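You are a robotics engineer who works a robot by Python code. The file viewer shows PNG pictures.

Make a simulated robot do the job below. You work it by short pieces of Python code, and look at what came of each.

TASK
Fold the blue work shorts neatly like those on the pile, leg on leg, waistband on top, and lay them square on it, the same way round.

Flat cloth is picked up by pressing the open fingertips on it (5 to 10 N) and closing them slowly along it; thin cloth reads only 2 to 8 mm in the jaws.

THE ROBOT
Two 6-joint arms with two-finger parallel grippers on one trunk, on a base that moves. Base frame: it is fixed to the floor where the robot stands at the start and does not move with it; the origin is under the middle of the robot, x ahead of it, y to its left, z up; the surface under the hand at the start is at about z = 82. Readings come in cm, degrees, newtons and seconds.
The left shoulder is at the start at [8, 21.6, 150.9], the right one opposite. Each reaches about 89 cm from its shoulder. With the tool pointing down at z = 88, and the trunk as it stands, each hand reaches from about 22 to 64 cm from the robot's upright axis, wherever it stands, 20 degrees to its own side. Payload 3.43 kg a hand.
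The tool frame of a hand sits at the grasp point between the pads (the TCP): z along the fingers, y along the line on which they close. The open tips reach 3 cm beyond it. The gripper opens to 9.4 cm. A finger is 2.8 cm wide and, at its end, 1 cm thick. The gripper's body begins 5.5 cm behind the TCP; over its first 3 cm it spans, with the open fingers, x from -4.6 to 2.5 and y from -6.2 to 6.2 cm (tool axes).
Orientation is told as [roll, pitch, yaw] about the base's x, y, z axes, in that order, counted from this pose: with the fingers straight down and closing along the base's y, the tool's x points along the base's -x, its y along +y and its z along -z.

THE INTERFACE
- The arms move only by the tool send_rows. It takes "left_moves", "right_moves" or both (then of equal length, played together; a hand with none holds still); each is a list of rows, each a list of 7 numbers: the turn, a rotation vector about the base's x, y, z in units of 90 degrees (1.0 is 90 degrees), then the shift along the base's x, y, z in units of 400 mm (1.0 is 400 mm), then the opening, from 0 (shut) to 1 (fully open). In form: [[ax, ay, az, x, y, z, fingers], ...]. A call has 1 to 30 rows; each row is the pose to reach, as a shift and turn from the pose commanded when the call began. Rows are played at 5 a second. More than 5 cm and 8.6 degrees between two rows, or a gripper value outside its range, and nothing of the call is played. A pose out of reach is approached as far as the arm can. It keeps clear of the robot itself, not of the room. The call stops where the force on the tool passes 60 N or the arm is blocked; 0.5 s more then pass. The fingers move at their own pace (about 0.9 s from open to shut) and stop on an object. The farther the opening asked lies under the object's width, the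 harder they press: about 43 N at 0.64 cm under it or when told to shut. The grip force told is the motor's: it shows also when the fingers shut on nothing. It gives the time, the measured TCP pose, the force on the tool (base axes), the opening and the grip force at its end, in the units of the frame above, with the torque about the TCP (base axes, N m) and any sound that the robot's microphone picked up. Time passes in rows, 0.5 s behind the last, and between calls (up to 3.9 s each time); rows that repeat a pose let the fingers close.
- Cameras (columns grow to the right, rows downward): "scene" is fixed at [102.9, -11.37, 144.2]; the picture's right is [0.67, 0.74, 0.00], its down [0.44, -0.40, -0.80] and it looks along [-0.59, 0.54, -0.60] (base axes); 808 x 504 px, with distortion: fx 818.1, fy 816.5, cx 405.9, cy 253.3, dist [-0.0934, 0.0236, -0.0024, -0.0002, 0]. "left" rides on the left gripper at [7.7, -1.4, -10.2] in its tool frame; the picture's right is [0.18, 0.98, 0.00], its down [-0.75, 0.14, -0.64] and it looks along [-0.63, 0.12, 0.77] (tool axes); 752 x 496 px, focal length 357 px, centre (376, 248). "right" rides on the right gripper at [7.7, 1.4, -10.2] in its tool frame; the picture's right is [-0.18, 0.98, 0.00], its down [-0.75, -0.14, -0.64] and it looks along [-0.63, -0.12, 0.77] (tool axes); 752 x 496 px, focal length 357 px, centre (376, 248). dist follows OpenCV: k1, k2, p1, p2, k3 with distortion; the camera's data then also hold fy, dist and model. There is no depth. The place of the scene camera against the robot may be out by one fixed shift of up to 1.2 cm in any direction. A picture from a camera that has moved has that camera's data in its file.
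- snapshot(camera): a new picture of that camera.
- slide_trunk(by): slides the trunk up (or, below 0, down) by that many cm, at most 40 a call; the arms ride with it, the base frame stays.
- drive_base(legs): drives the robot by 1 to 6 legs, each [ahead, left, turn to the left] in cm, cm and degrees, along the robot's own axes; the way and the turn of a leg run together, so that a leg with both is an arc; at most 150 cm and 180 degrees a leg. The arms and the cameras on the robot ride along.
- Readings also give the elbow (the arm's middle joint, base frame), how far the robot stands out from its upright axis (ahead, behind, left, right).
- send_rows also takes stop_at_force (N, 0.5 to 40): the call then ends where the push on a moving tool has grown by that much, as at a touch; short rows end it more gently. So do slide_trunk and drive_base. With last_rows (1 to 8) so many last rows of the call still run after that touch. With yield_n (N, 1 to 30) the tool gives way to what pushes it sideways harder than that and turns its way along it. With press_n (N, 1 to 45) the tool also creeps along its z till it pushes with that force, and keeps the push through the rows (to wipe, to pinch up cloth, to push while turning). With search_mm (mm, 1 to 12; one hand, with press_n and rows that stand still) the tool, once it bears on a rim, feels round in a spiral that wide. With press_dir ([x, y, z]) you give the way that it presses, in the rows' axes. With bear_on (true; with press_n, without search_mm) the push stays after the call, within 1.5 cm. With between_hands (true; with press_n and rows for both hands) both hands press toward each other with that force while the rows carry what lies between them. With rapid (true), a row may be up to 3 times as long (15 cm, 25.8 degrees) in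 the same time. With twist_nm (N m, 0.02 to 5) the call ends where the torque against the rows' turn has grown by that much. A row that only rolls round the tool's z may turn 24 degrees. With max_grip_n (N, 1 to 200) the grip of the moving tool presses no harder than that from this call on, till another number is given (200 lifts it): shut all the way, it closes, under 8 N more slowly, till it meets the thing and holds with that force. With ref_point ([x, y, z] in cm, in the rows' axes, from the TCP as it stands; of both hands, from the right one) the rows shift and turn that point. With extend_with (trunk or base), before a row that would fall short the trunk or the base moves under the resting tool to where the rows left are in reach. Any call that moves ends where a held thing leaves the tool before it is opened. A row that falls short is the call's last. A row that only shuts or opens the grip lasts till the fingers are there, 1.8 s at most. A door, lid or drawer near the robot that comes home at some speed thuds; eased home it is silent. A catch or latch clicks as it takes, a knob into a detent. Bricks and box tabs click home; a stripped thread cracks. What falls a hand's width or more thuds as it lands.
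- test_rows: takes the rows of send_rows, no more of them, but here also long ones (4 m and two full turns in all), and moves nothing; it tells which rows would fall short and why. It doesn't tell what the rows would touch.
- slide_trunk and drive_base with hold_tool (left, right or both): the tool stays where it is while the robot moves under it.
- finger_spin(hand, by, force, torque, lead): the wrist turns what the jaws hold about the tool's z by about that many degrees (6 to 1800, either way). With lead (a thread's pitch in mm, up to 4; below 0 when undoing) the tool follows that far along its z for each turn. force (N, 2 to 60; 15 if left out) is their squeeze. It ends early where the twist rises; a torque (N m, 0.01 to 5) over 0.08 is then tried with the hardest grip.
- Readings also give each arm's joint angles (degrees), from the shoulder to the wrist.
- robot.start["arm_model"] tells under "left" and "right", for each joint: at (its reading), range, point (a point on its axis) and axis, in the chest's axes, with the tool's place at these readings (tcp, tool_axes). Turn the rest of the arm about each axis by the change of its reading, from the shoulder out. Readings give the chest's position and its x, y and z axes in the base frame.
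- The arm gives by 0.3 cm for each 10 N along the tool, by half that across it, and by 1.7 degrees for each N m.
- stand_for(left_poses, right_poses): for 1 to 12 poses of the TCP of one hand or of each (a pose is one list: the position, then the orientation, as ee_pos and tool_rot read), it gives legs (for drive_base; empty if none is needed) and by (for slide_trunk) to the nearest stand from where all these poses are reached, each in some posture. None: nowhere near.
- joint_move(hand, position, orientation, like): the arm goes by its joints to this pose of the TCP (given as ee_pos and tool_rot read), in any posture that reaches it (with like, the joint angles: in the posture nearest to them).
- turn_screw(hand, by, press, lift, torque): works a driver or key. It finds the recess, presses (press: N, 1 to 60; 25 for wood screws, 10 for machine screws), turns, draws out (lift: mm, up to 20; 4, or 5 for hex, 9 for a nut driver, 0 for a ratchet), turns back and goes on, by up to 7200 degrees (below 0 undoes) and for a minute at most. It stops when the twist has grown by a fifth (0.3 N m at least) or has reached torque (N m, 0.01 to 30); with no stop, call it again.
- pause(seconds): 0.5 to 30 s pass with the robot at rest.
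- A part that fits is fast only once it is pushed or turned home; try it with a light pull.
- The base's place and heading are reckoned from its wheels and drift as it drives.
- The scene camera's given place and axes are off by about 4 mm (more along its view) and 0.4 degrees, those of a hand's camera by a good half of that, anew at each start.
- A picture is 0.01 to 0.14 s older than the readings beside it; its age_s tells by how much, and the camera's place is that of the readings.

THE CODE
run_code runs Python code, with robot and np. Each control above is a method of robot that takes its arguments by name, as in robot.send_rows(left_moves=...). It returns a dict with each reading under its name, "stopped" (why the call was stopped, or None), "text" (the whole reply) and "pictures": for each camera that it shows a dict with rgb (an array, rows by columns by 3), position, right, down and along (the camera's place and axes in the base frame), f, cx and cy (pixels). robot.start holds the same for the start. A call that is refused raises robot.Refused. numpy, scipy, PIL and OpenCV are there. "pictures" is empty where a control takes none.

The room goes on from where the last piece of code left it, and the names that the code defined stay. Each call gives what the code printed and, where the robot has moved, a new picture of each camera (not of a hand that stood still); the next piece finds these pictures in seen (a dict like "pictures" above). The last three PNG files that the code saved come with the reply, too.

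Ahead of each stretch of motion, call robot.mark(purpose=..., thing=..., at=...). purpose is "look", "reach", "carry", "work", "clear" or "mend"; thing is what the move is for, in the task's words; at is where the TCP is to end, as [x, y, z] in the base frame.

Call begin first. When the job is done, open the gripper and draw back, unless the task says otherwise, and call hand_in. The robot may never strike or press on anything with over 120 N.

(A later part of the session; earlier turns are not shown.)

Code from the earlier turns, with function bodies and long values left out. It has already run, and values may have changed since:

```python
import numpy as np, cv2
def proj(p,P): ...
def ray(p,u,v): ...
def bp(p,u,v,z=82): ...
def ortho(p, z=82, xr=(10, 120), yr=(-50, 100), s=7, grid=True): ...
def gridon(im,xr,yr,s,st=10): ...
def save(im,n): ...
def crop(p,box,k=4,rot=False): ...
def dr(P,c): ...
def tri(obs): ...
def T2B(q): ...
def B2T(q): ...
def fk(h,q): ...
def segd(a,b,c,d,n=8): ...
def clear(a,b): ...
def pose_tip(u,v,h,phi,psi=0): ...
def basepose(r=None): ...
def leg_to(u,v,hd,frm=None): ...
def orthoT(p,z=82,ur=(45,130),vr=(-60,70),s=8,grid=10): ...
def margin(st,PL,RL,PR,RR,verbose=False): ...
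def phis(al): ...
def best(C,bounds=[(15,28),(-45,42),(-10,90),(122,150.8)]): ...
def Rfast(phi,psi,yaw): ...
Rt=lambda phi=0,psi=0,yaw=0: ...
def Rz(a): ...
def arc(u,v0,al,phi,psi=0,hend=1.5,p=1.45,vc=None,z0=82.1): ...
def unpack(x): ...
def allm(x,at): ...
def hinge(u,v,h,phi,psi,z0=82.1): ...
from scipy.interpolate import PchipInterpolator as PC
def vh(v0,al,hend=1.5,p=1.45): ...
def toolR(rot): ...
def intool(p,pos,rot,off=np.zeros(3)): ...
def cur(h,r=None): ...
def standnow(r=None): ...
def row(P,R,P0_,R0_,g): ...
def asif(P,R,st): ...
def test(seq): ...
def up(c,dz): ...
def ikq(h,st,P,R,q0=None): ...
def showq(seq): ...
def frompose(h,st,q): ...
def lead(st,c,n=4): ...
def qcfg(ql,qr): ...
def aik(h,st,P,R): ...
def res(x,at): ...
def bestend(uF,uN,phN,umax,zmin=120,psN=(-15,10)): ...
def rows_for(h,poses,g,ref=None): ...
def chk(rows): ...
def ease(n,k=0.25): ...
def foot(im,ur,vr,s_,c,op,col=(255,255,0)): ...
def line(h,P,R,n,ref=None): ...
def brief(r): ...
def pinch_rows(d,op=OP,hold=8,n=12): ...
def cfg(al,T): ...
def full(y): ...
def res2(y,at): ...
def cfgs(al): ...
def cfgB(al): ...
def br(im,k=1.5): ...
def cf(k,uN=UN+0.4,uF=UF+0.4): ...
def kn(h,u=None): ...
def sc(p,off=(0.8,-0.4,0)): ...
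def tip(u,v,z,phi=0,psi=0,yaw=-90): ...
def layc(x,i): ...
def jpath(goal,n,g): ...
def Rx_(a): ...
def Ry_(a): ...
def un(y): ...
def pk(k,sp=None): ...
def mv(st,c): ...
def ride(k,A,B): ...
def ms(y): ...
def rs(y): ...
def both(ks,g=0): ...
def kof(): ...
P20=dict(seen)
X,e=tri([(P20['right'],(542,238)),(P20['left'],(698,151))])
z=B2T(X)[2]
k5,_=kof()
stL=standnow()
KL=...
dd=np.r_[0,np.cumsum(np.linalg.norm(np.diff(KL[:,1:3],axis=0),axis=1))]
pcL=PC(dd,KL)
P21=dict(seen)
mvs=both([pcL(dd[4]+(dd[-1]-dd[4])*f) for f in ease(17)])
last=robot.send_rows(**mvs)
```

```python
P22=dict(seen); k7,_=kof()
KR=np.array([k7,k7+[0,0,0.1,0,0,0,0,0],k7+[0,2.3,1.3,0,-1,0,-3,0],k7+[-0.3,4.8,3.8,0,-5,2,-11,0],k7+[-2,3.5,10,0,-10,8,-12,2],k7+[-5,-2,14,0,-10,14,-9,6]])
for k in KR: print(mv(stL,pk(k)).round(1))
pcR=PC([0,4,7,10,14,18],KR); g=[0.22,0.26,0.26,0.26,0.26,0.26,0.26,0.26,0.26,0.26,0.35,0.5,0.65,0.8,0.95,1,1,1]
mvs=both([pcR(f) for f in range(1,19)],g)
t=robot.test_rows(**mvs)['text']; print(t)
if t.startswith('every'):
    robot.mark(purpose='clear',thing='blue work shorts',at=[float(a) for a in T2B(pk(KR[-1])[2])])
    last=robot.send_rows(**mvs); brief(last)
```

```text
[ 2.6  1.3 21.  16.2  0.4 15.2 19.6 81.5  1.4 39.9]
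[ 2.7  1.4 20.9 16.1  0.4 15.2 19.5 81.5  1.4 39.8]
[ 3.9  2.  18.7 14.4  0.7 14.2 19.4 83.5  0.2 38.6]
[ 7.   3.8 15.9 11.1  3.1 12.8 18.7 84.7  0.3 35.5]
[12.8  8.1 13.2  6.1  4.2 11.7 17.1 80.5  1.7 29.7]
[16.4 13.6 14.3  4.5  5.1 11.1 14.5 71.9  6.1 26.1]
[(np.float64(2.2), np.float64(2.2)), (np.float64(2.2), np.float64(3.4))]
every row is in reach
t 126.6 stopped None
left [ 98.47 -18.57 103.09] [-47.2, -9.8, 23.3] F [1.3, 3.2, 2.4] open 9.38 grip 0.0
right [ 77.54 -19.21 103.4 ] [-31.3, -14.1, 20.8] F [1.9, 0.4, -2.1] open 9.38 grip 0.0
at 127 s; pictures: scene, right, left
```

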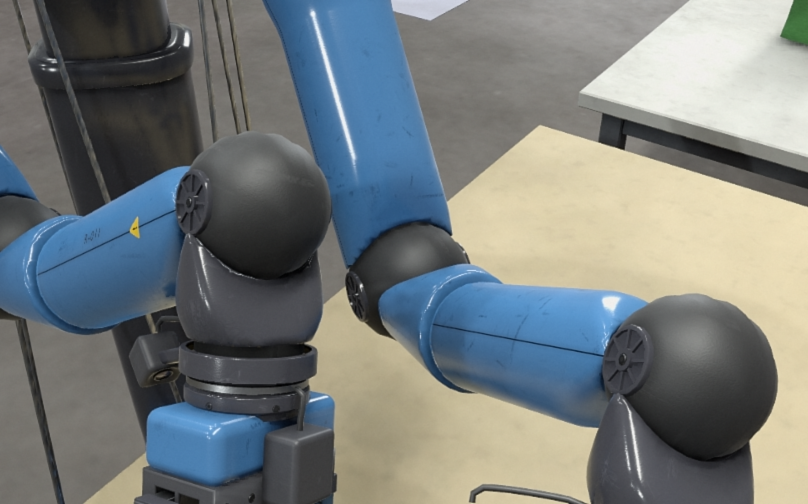

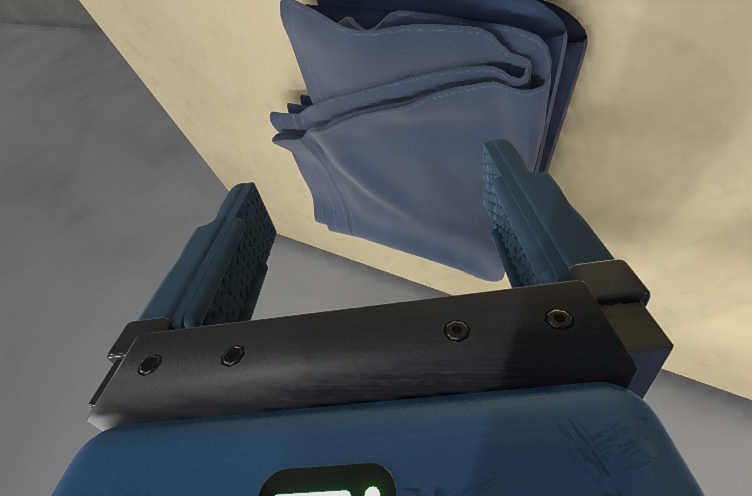

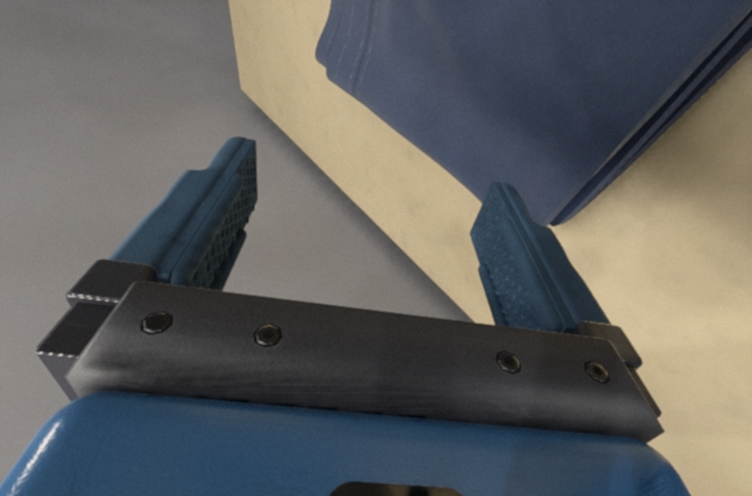

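```python
P23=dict(seen)
save(br(crop(P23['right'],(255,0,600,290),4,True),1.5),'c1.png')
ur,vr=(68,116),(-52,-8)
pile=np.array([(80.1,-16.0),(107.6,-15.7),(108,-42.1),(89.1,-42.4),(88.3,-39),(86.8,-35.6),(78.9,-35.7),(77.3,-34.3),(78.2,-20),(80.1,-16.0)])
def outl(im,s_):
    pts=np.stack([(vr[1]-pile[:,1])*s_,(ur[1]-pile[:,0])*s_],1).astype(np.int32); cv2.polylines(im,[pts],False,(255,60,60),1); return im
save(outl(br(orthoT(P23['right'],86.3,ur,vr,18,5),1.4),18),'c2.png'); save(outl(br(orthoT(P23['left'],86.3,ur,vr,18,5),1.4),18),'c3.png')
print(B2T(P23['right']['position']),B2T(P23['left']['position']))
for n,a,b in [('band far top',(316,220),(316,56)),('band far under',(329,230),(328,78))]:
    X,e=tri([(P23['right'],a),(P23['left'],b)]); print(n,B2T(X).round(1),e)
for n,a,b in [('hem outer',(281,1),(133,10)),('band near top',(272,139),(172,185)),('band near under',(271,114),(178,151)),('band far',(316,220),(248,268))]:
    X,e=tri([(P23['right'],a),(P22['right'],b)]); print(n,B2T(X).round(1),e)
```

```text
[ 67.38892967 -14.01827942 109.21      ] [ 88.65389887 -13.76316155 109.71      ]
band far top [108.6 -44.7  86.6] [array([ 0.3, -0.2]), array([-0.6, -0.1])]
band far under [109.6 -42.3  86.9] [array([ 1.2, -0.5]), array([-1.9, -0.4])]
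hem outer [ 78.4 -37.2  85.2] [array([-0.3, -2.5]), array([0.7, 3.2])]
band near top [ 90.9 -42.5  88.5] [array([0.5, 1.5]), array([-0.6, -1.8])]
band near under [ 89.6 -43.9  86. ] [array([-0.1, -0.1]), array([0.1, 0.1])]
band far [106.1 -43.3  87.7] [array([-1. , -2.3]), array([0.8, 2.8])]
at 127 s; pictures: c1.png, c2.png, c3.png
```

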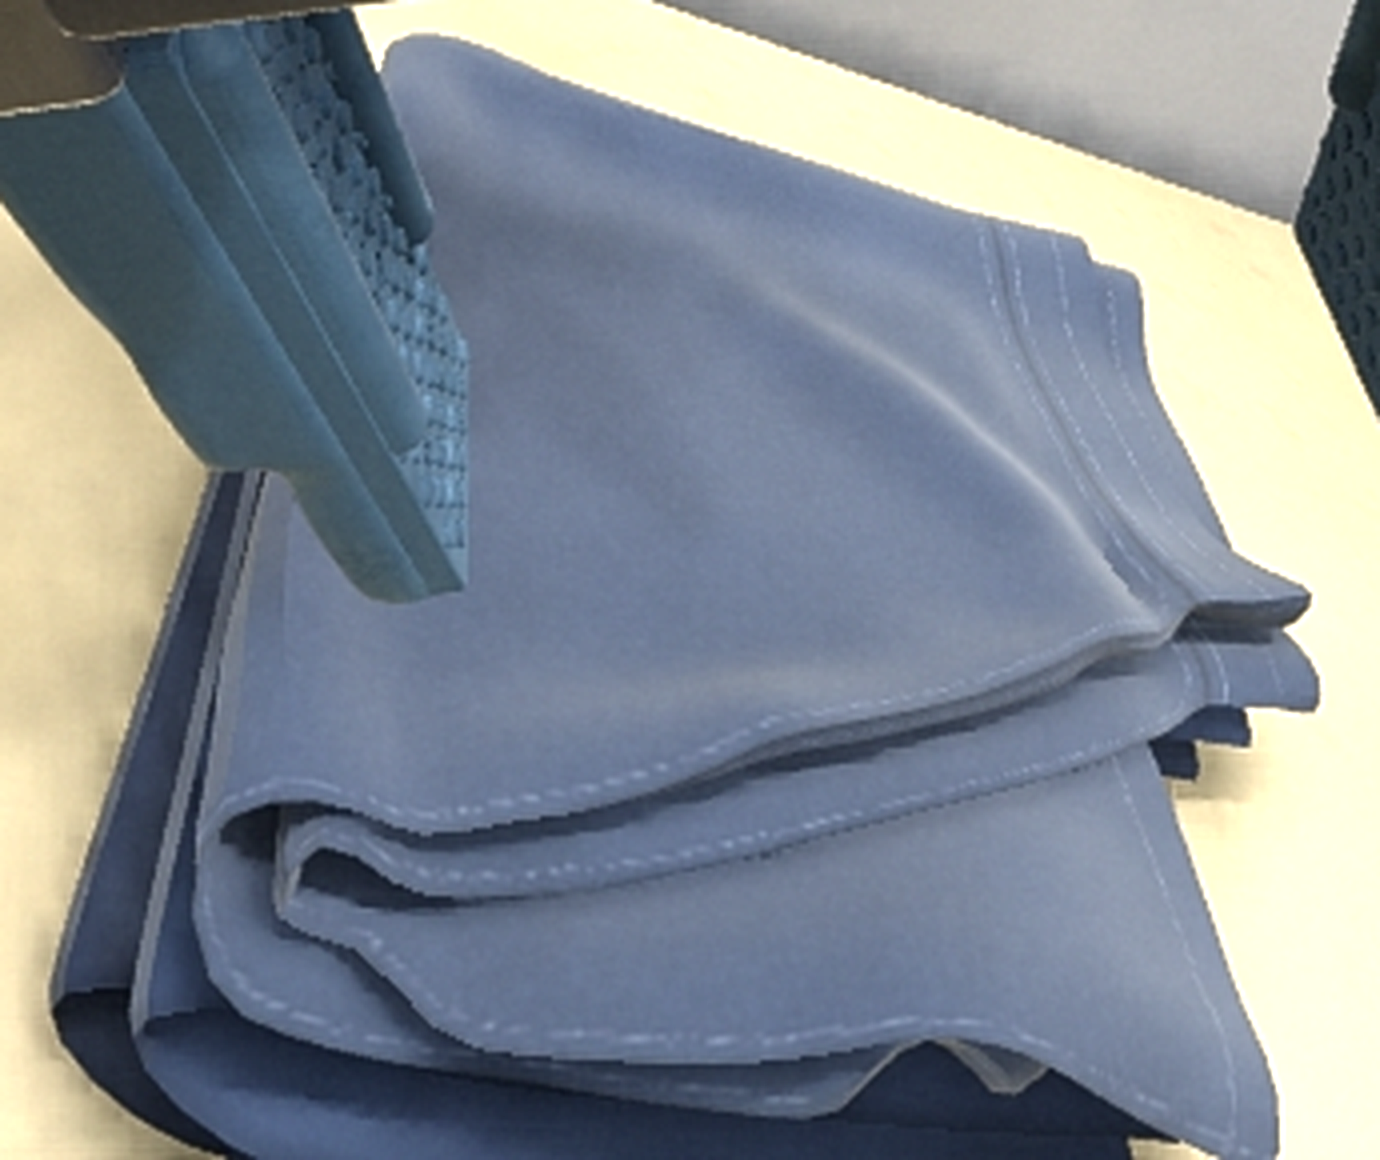

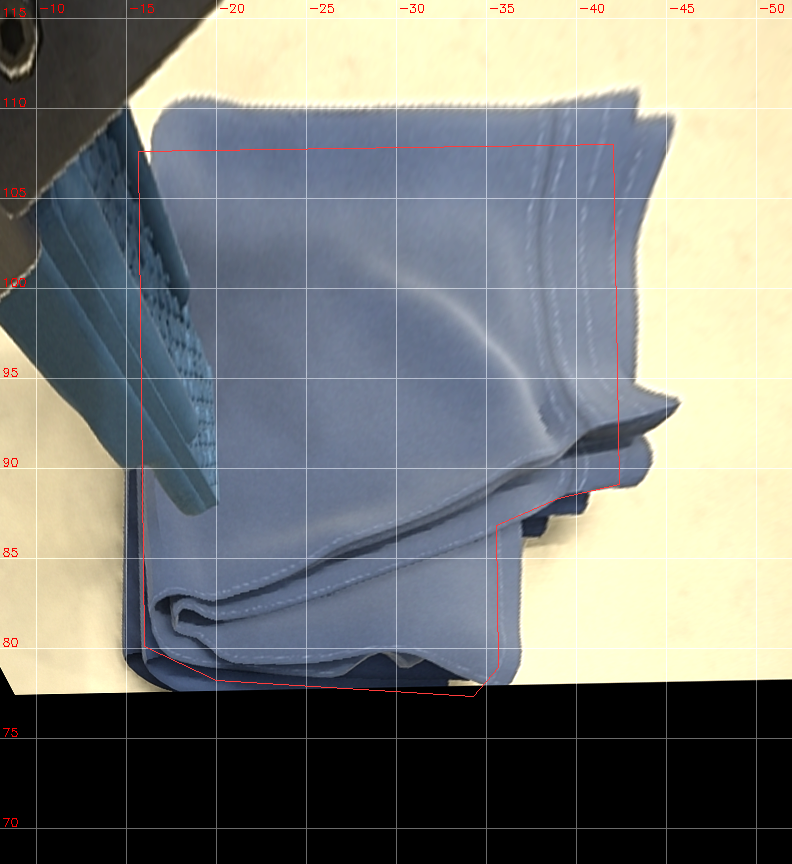

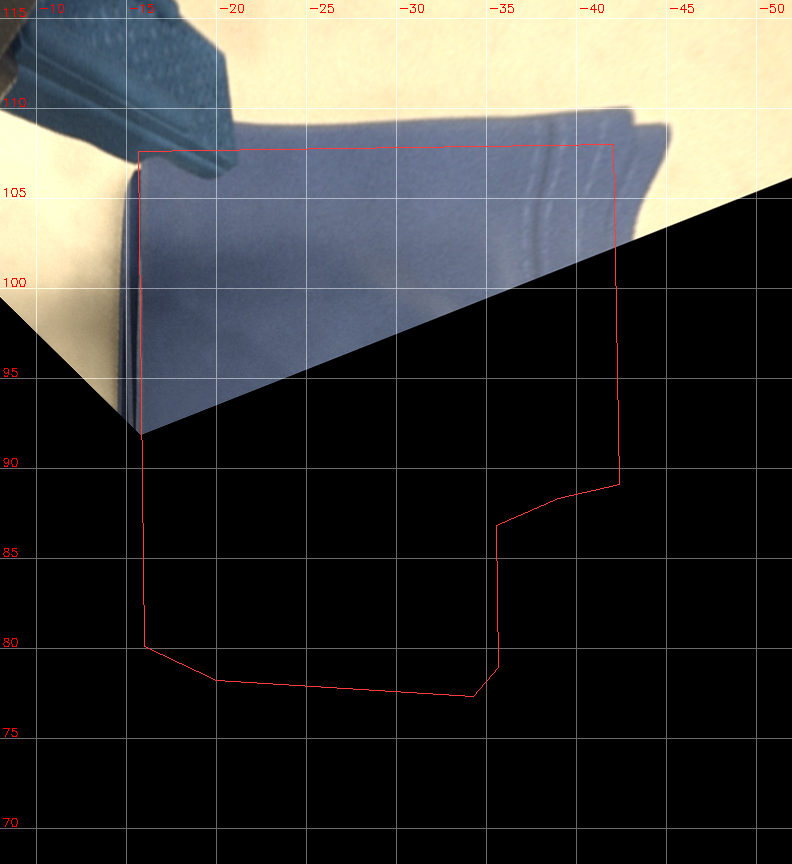

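```python
save(br(crop(P22['right'],(120,0,400,130),5,True),1.6),'c1.png')
save(br(crop(P23['right'],(270,0,470,70),7,True),1.6),'c2.png')
a=br(crop(P22['right'],(160,120,300,230),5,True),1.5); b_=br(crop(P23['right'],(260,80,400,190),5,True),1.5); save(np.hstack([a,b_]),'c3.png')
```

```text
at 127 s; pictures: c1.png, c2.png, c3.png
```

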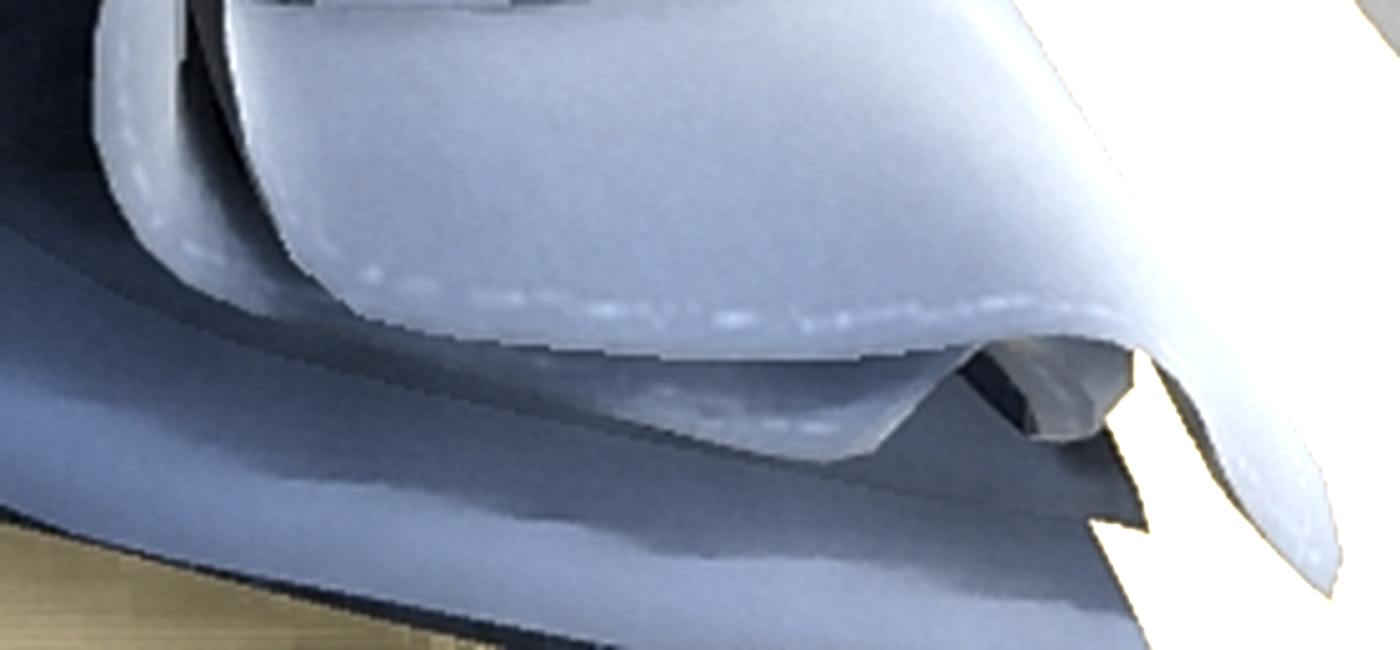

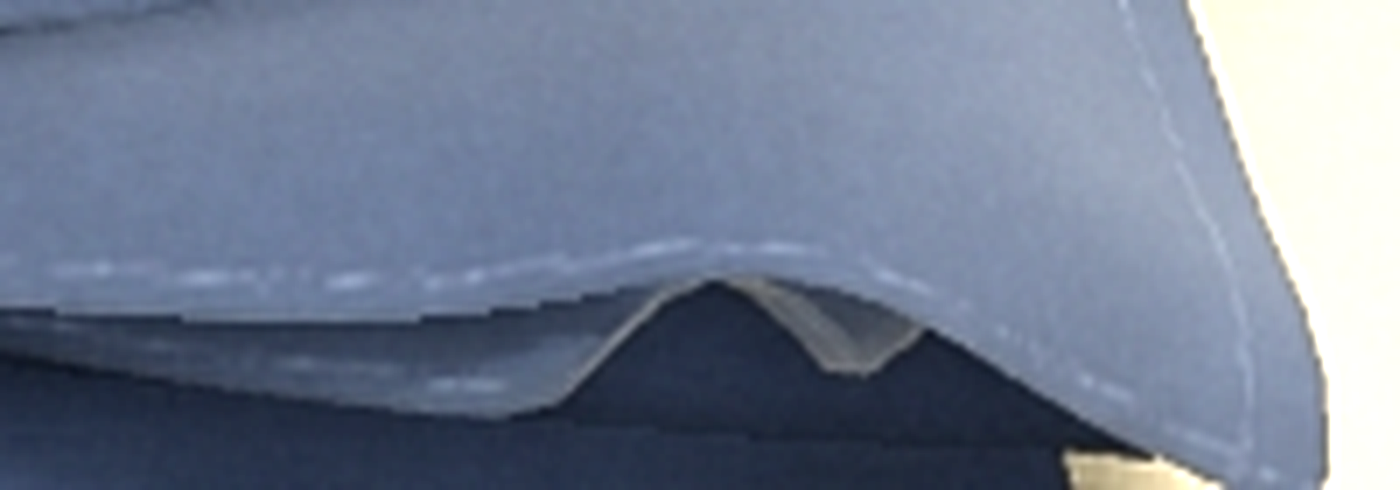

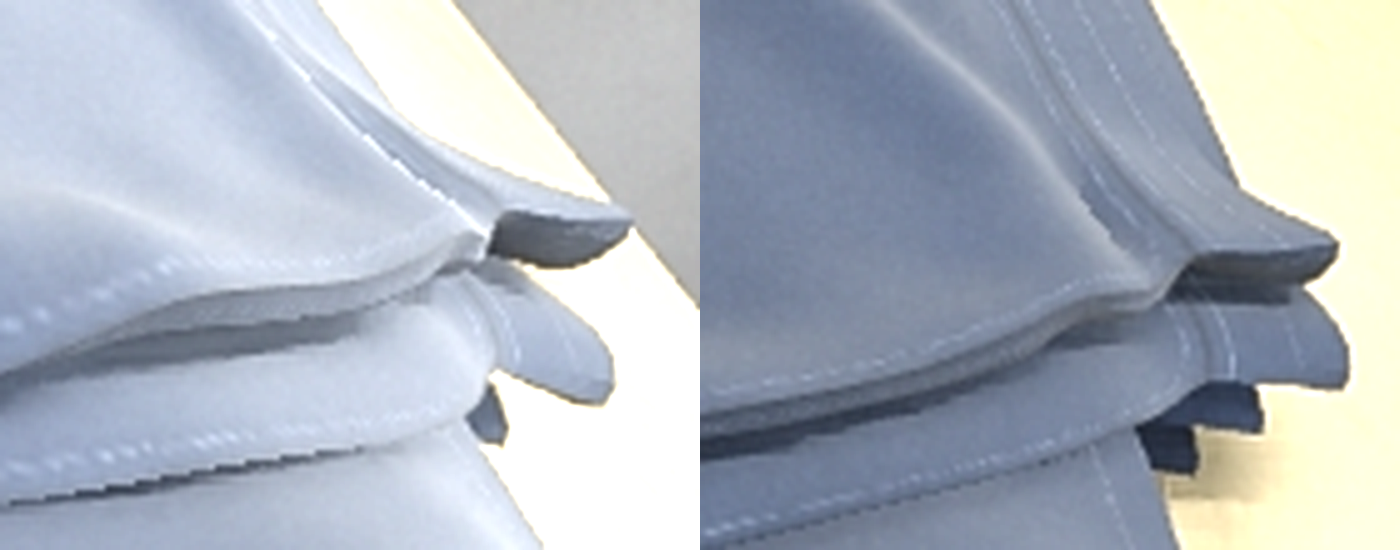

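```python
for n,a,b in [('low corner',(346.4,16.4),(180,43.6)),('V apex',(367.4,29.6),(204,61)),('V foot',(391.4,12.1),(227,39)),('fold top',(535,80),(352,108))]:
    X,e=tri([(P23['right'],a),(P22['right'],b)]); print(n,B2T(X).round(1),e)
# heights along the top layer's side seam and the far fold, from the two hand cameras / two right views
for n,a,b in [('band seam top',(303,137),(200,188)),('band seam under',(299,114),(200,155))]:
    X,e=tri([(P23['right'],a),(P22['right'],b)]); print(n,B2T(X).round(1),e)
X,e=tri([(P23['right'],(350,234)),(P23['left'],(352,92))]); print('band seam far',B2T(X).round(1),e)
for z in (86.5,87,87.5,88): print(z,B2T(bp(P23['right'],420,257,z)).round(1),B2T(bp(P23['left'],420,148,z)).round(1))
```

```text
low corner [ 79.  -30.6  86.4] [array([0., 1.]), array([-0.3, -1.4])]
V apex [ 79.7 -29.   86.5] [array([-0. , -0.1]), array([0.1, 0.2])]
V foot [ 78.8 -27.3  85.7] [array([-0. , -0.1]), array([0. , 0.1])]
fold top [ 79.2 -16.8  89.4] [array([  3.1, -18.9]), array([-2. , 35.2])]
band seam top [ 90.5 -38.6  87.7] [array([0.4, 1.4]), array([-0.5, -1.7])]
band seam under [ 89.  -39.8  85.8] [array([-0.2, -0.4]), array([0.2, 0.6])]
band seam far [109.  -38.4  86.8] [array([ 1. , -0.4]), array([-1.6, -0.3])]
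86.5 [109.8 -27.5  86.5] [108.9 -28.6  86.5]
87 [108.8 -27.2  87. ] [108.5 -28.2  87. ]
87.5 [107.9 -26.9  87.5] [108.1 -27.9  87.5]
88 [107.  -26.6  88. ] [107.6 -27.6  88. ]
at 127 s; pictures: none, as the robot has not moved
```

```python
robot.mark(purpose='clear',thing='blue work shorts',at=[float(a) for a in T2B(cur('right')[0]+[0,0,14])])
last=robot.slide_trunk(by=14); brief(last)
P24={k:robot.snapshot(camera=k)['pictures'][k] for k in ('left','right')}
ur,vr=(68,116),(-52,-8)
save(outl(br(orthoT(P24['right'],86.5,ur,vr,18,5),1.4),18),'c2.png'); save(outl(br(orthoT(P24['left'],87,ur,vr,18,5),1.4),18),'c3.png')
```

```text
t 128.8 stopped None
left [ 98.43 -18.54 117.05] [-47.2, -9.8, 23.3] F [2.5, 3.1, 1.0] open 9.38 grip 0.0
right [ 77.57 -19.27 117.34] [-31.2, -14.0, 20.8] F [1.7, -0.4, -1.2] open 9.38 grip 0.0
at 129 s; pictures: scene, right, left, c2.png, c3.png
```

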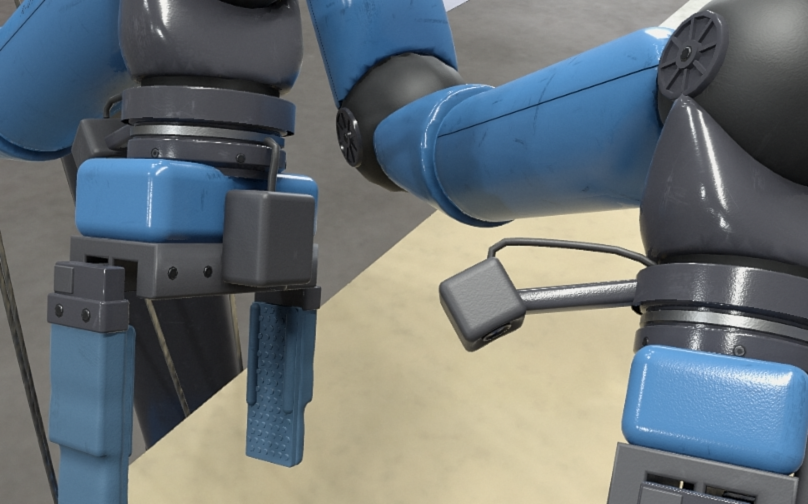

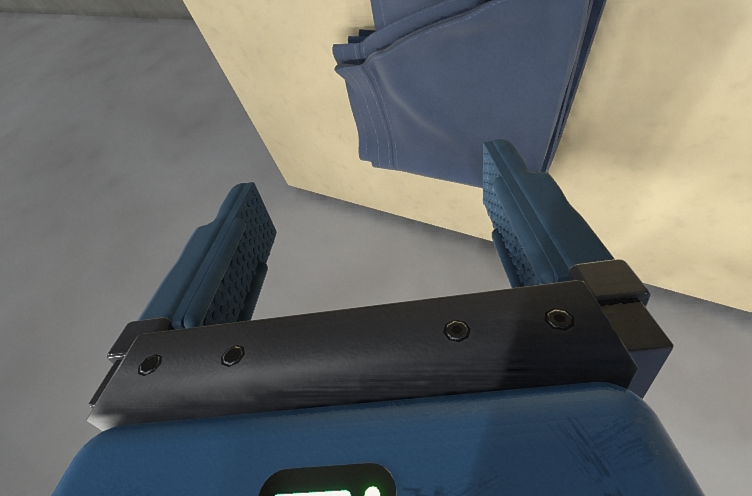

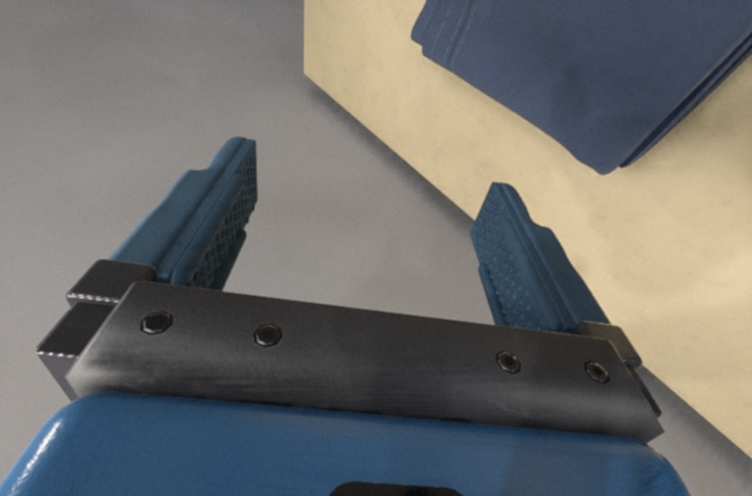

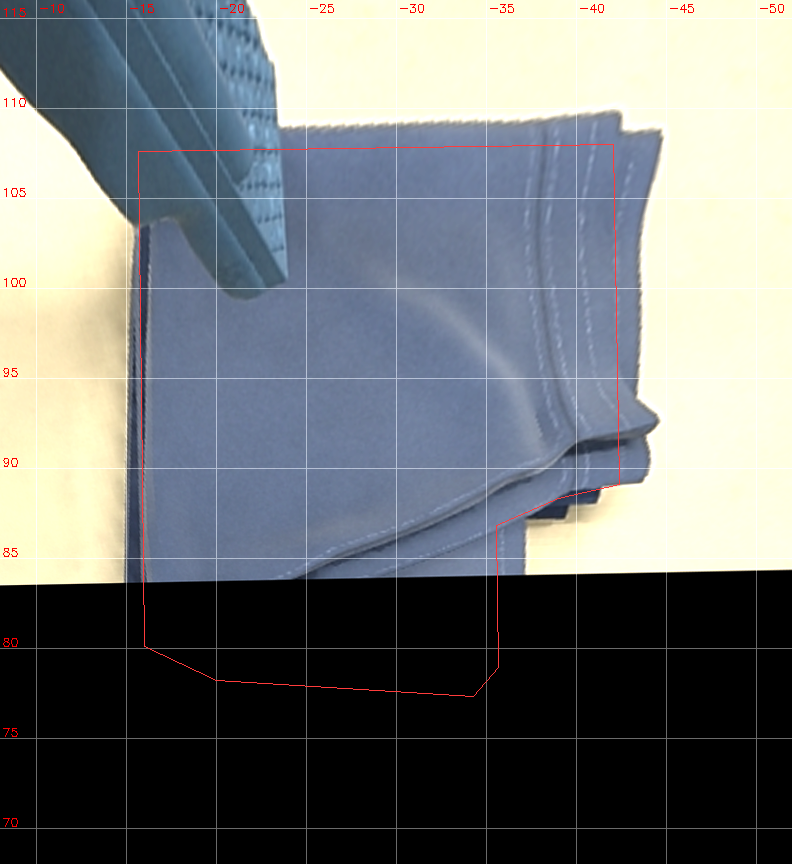

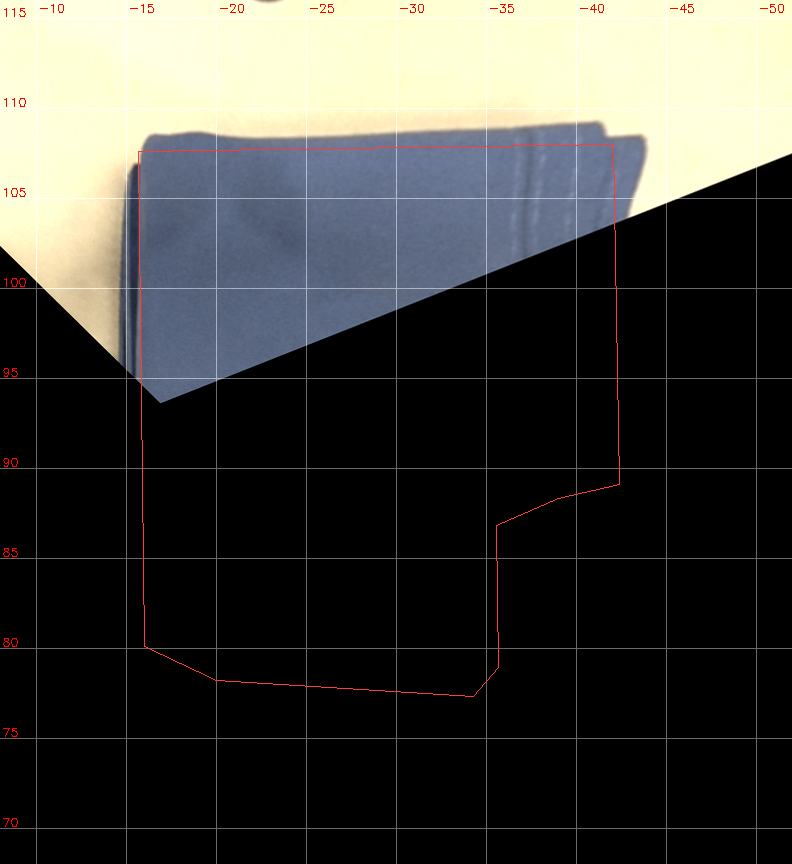

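Request:
hand_in()

```text
Handed in.
```

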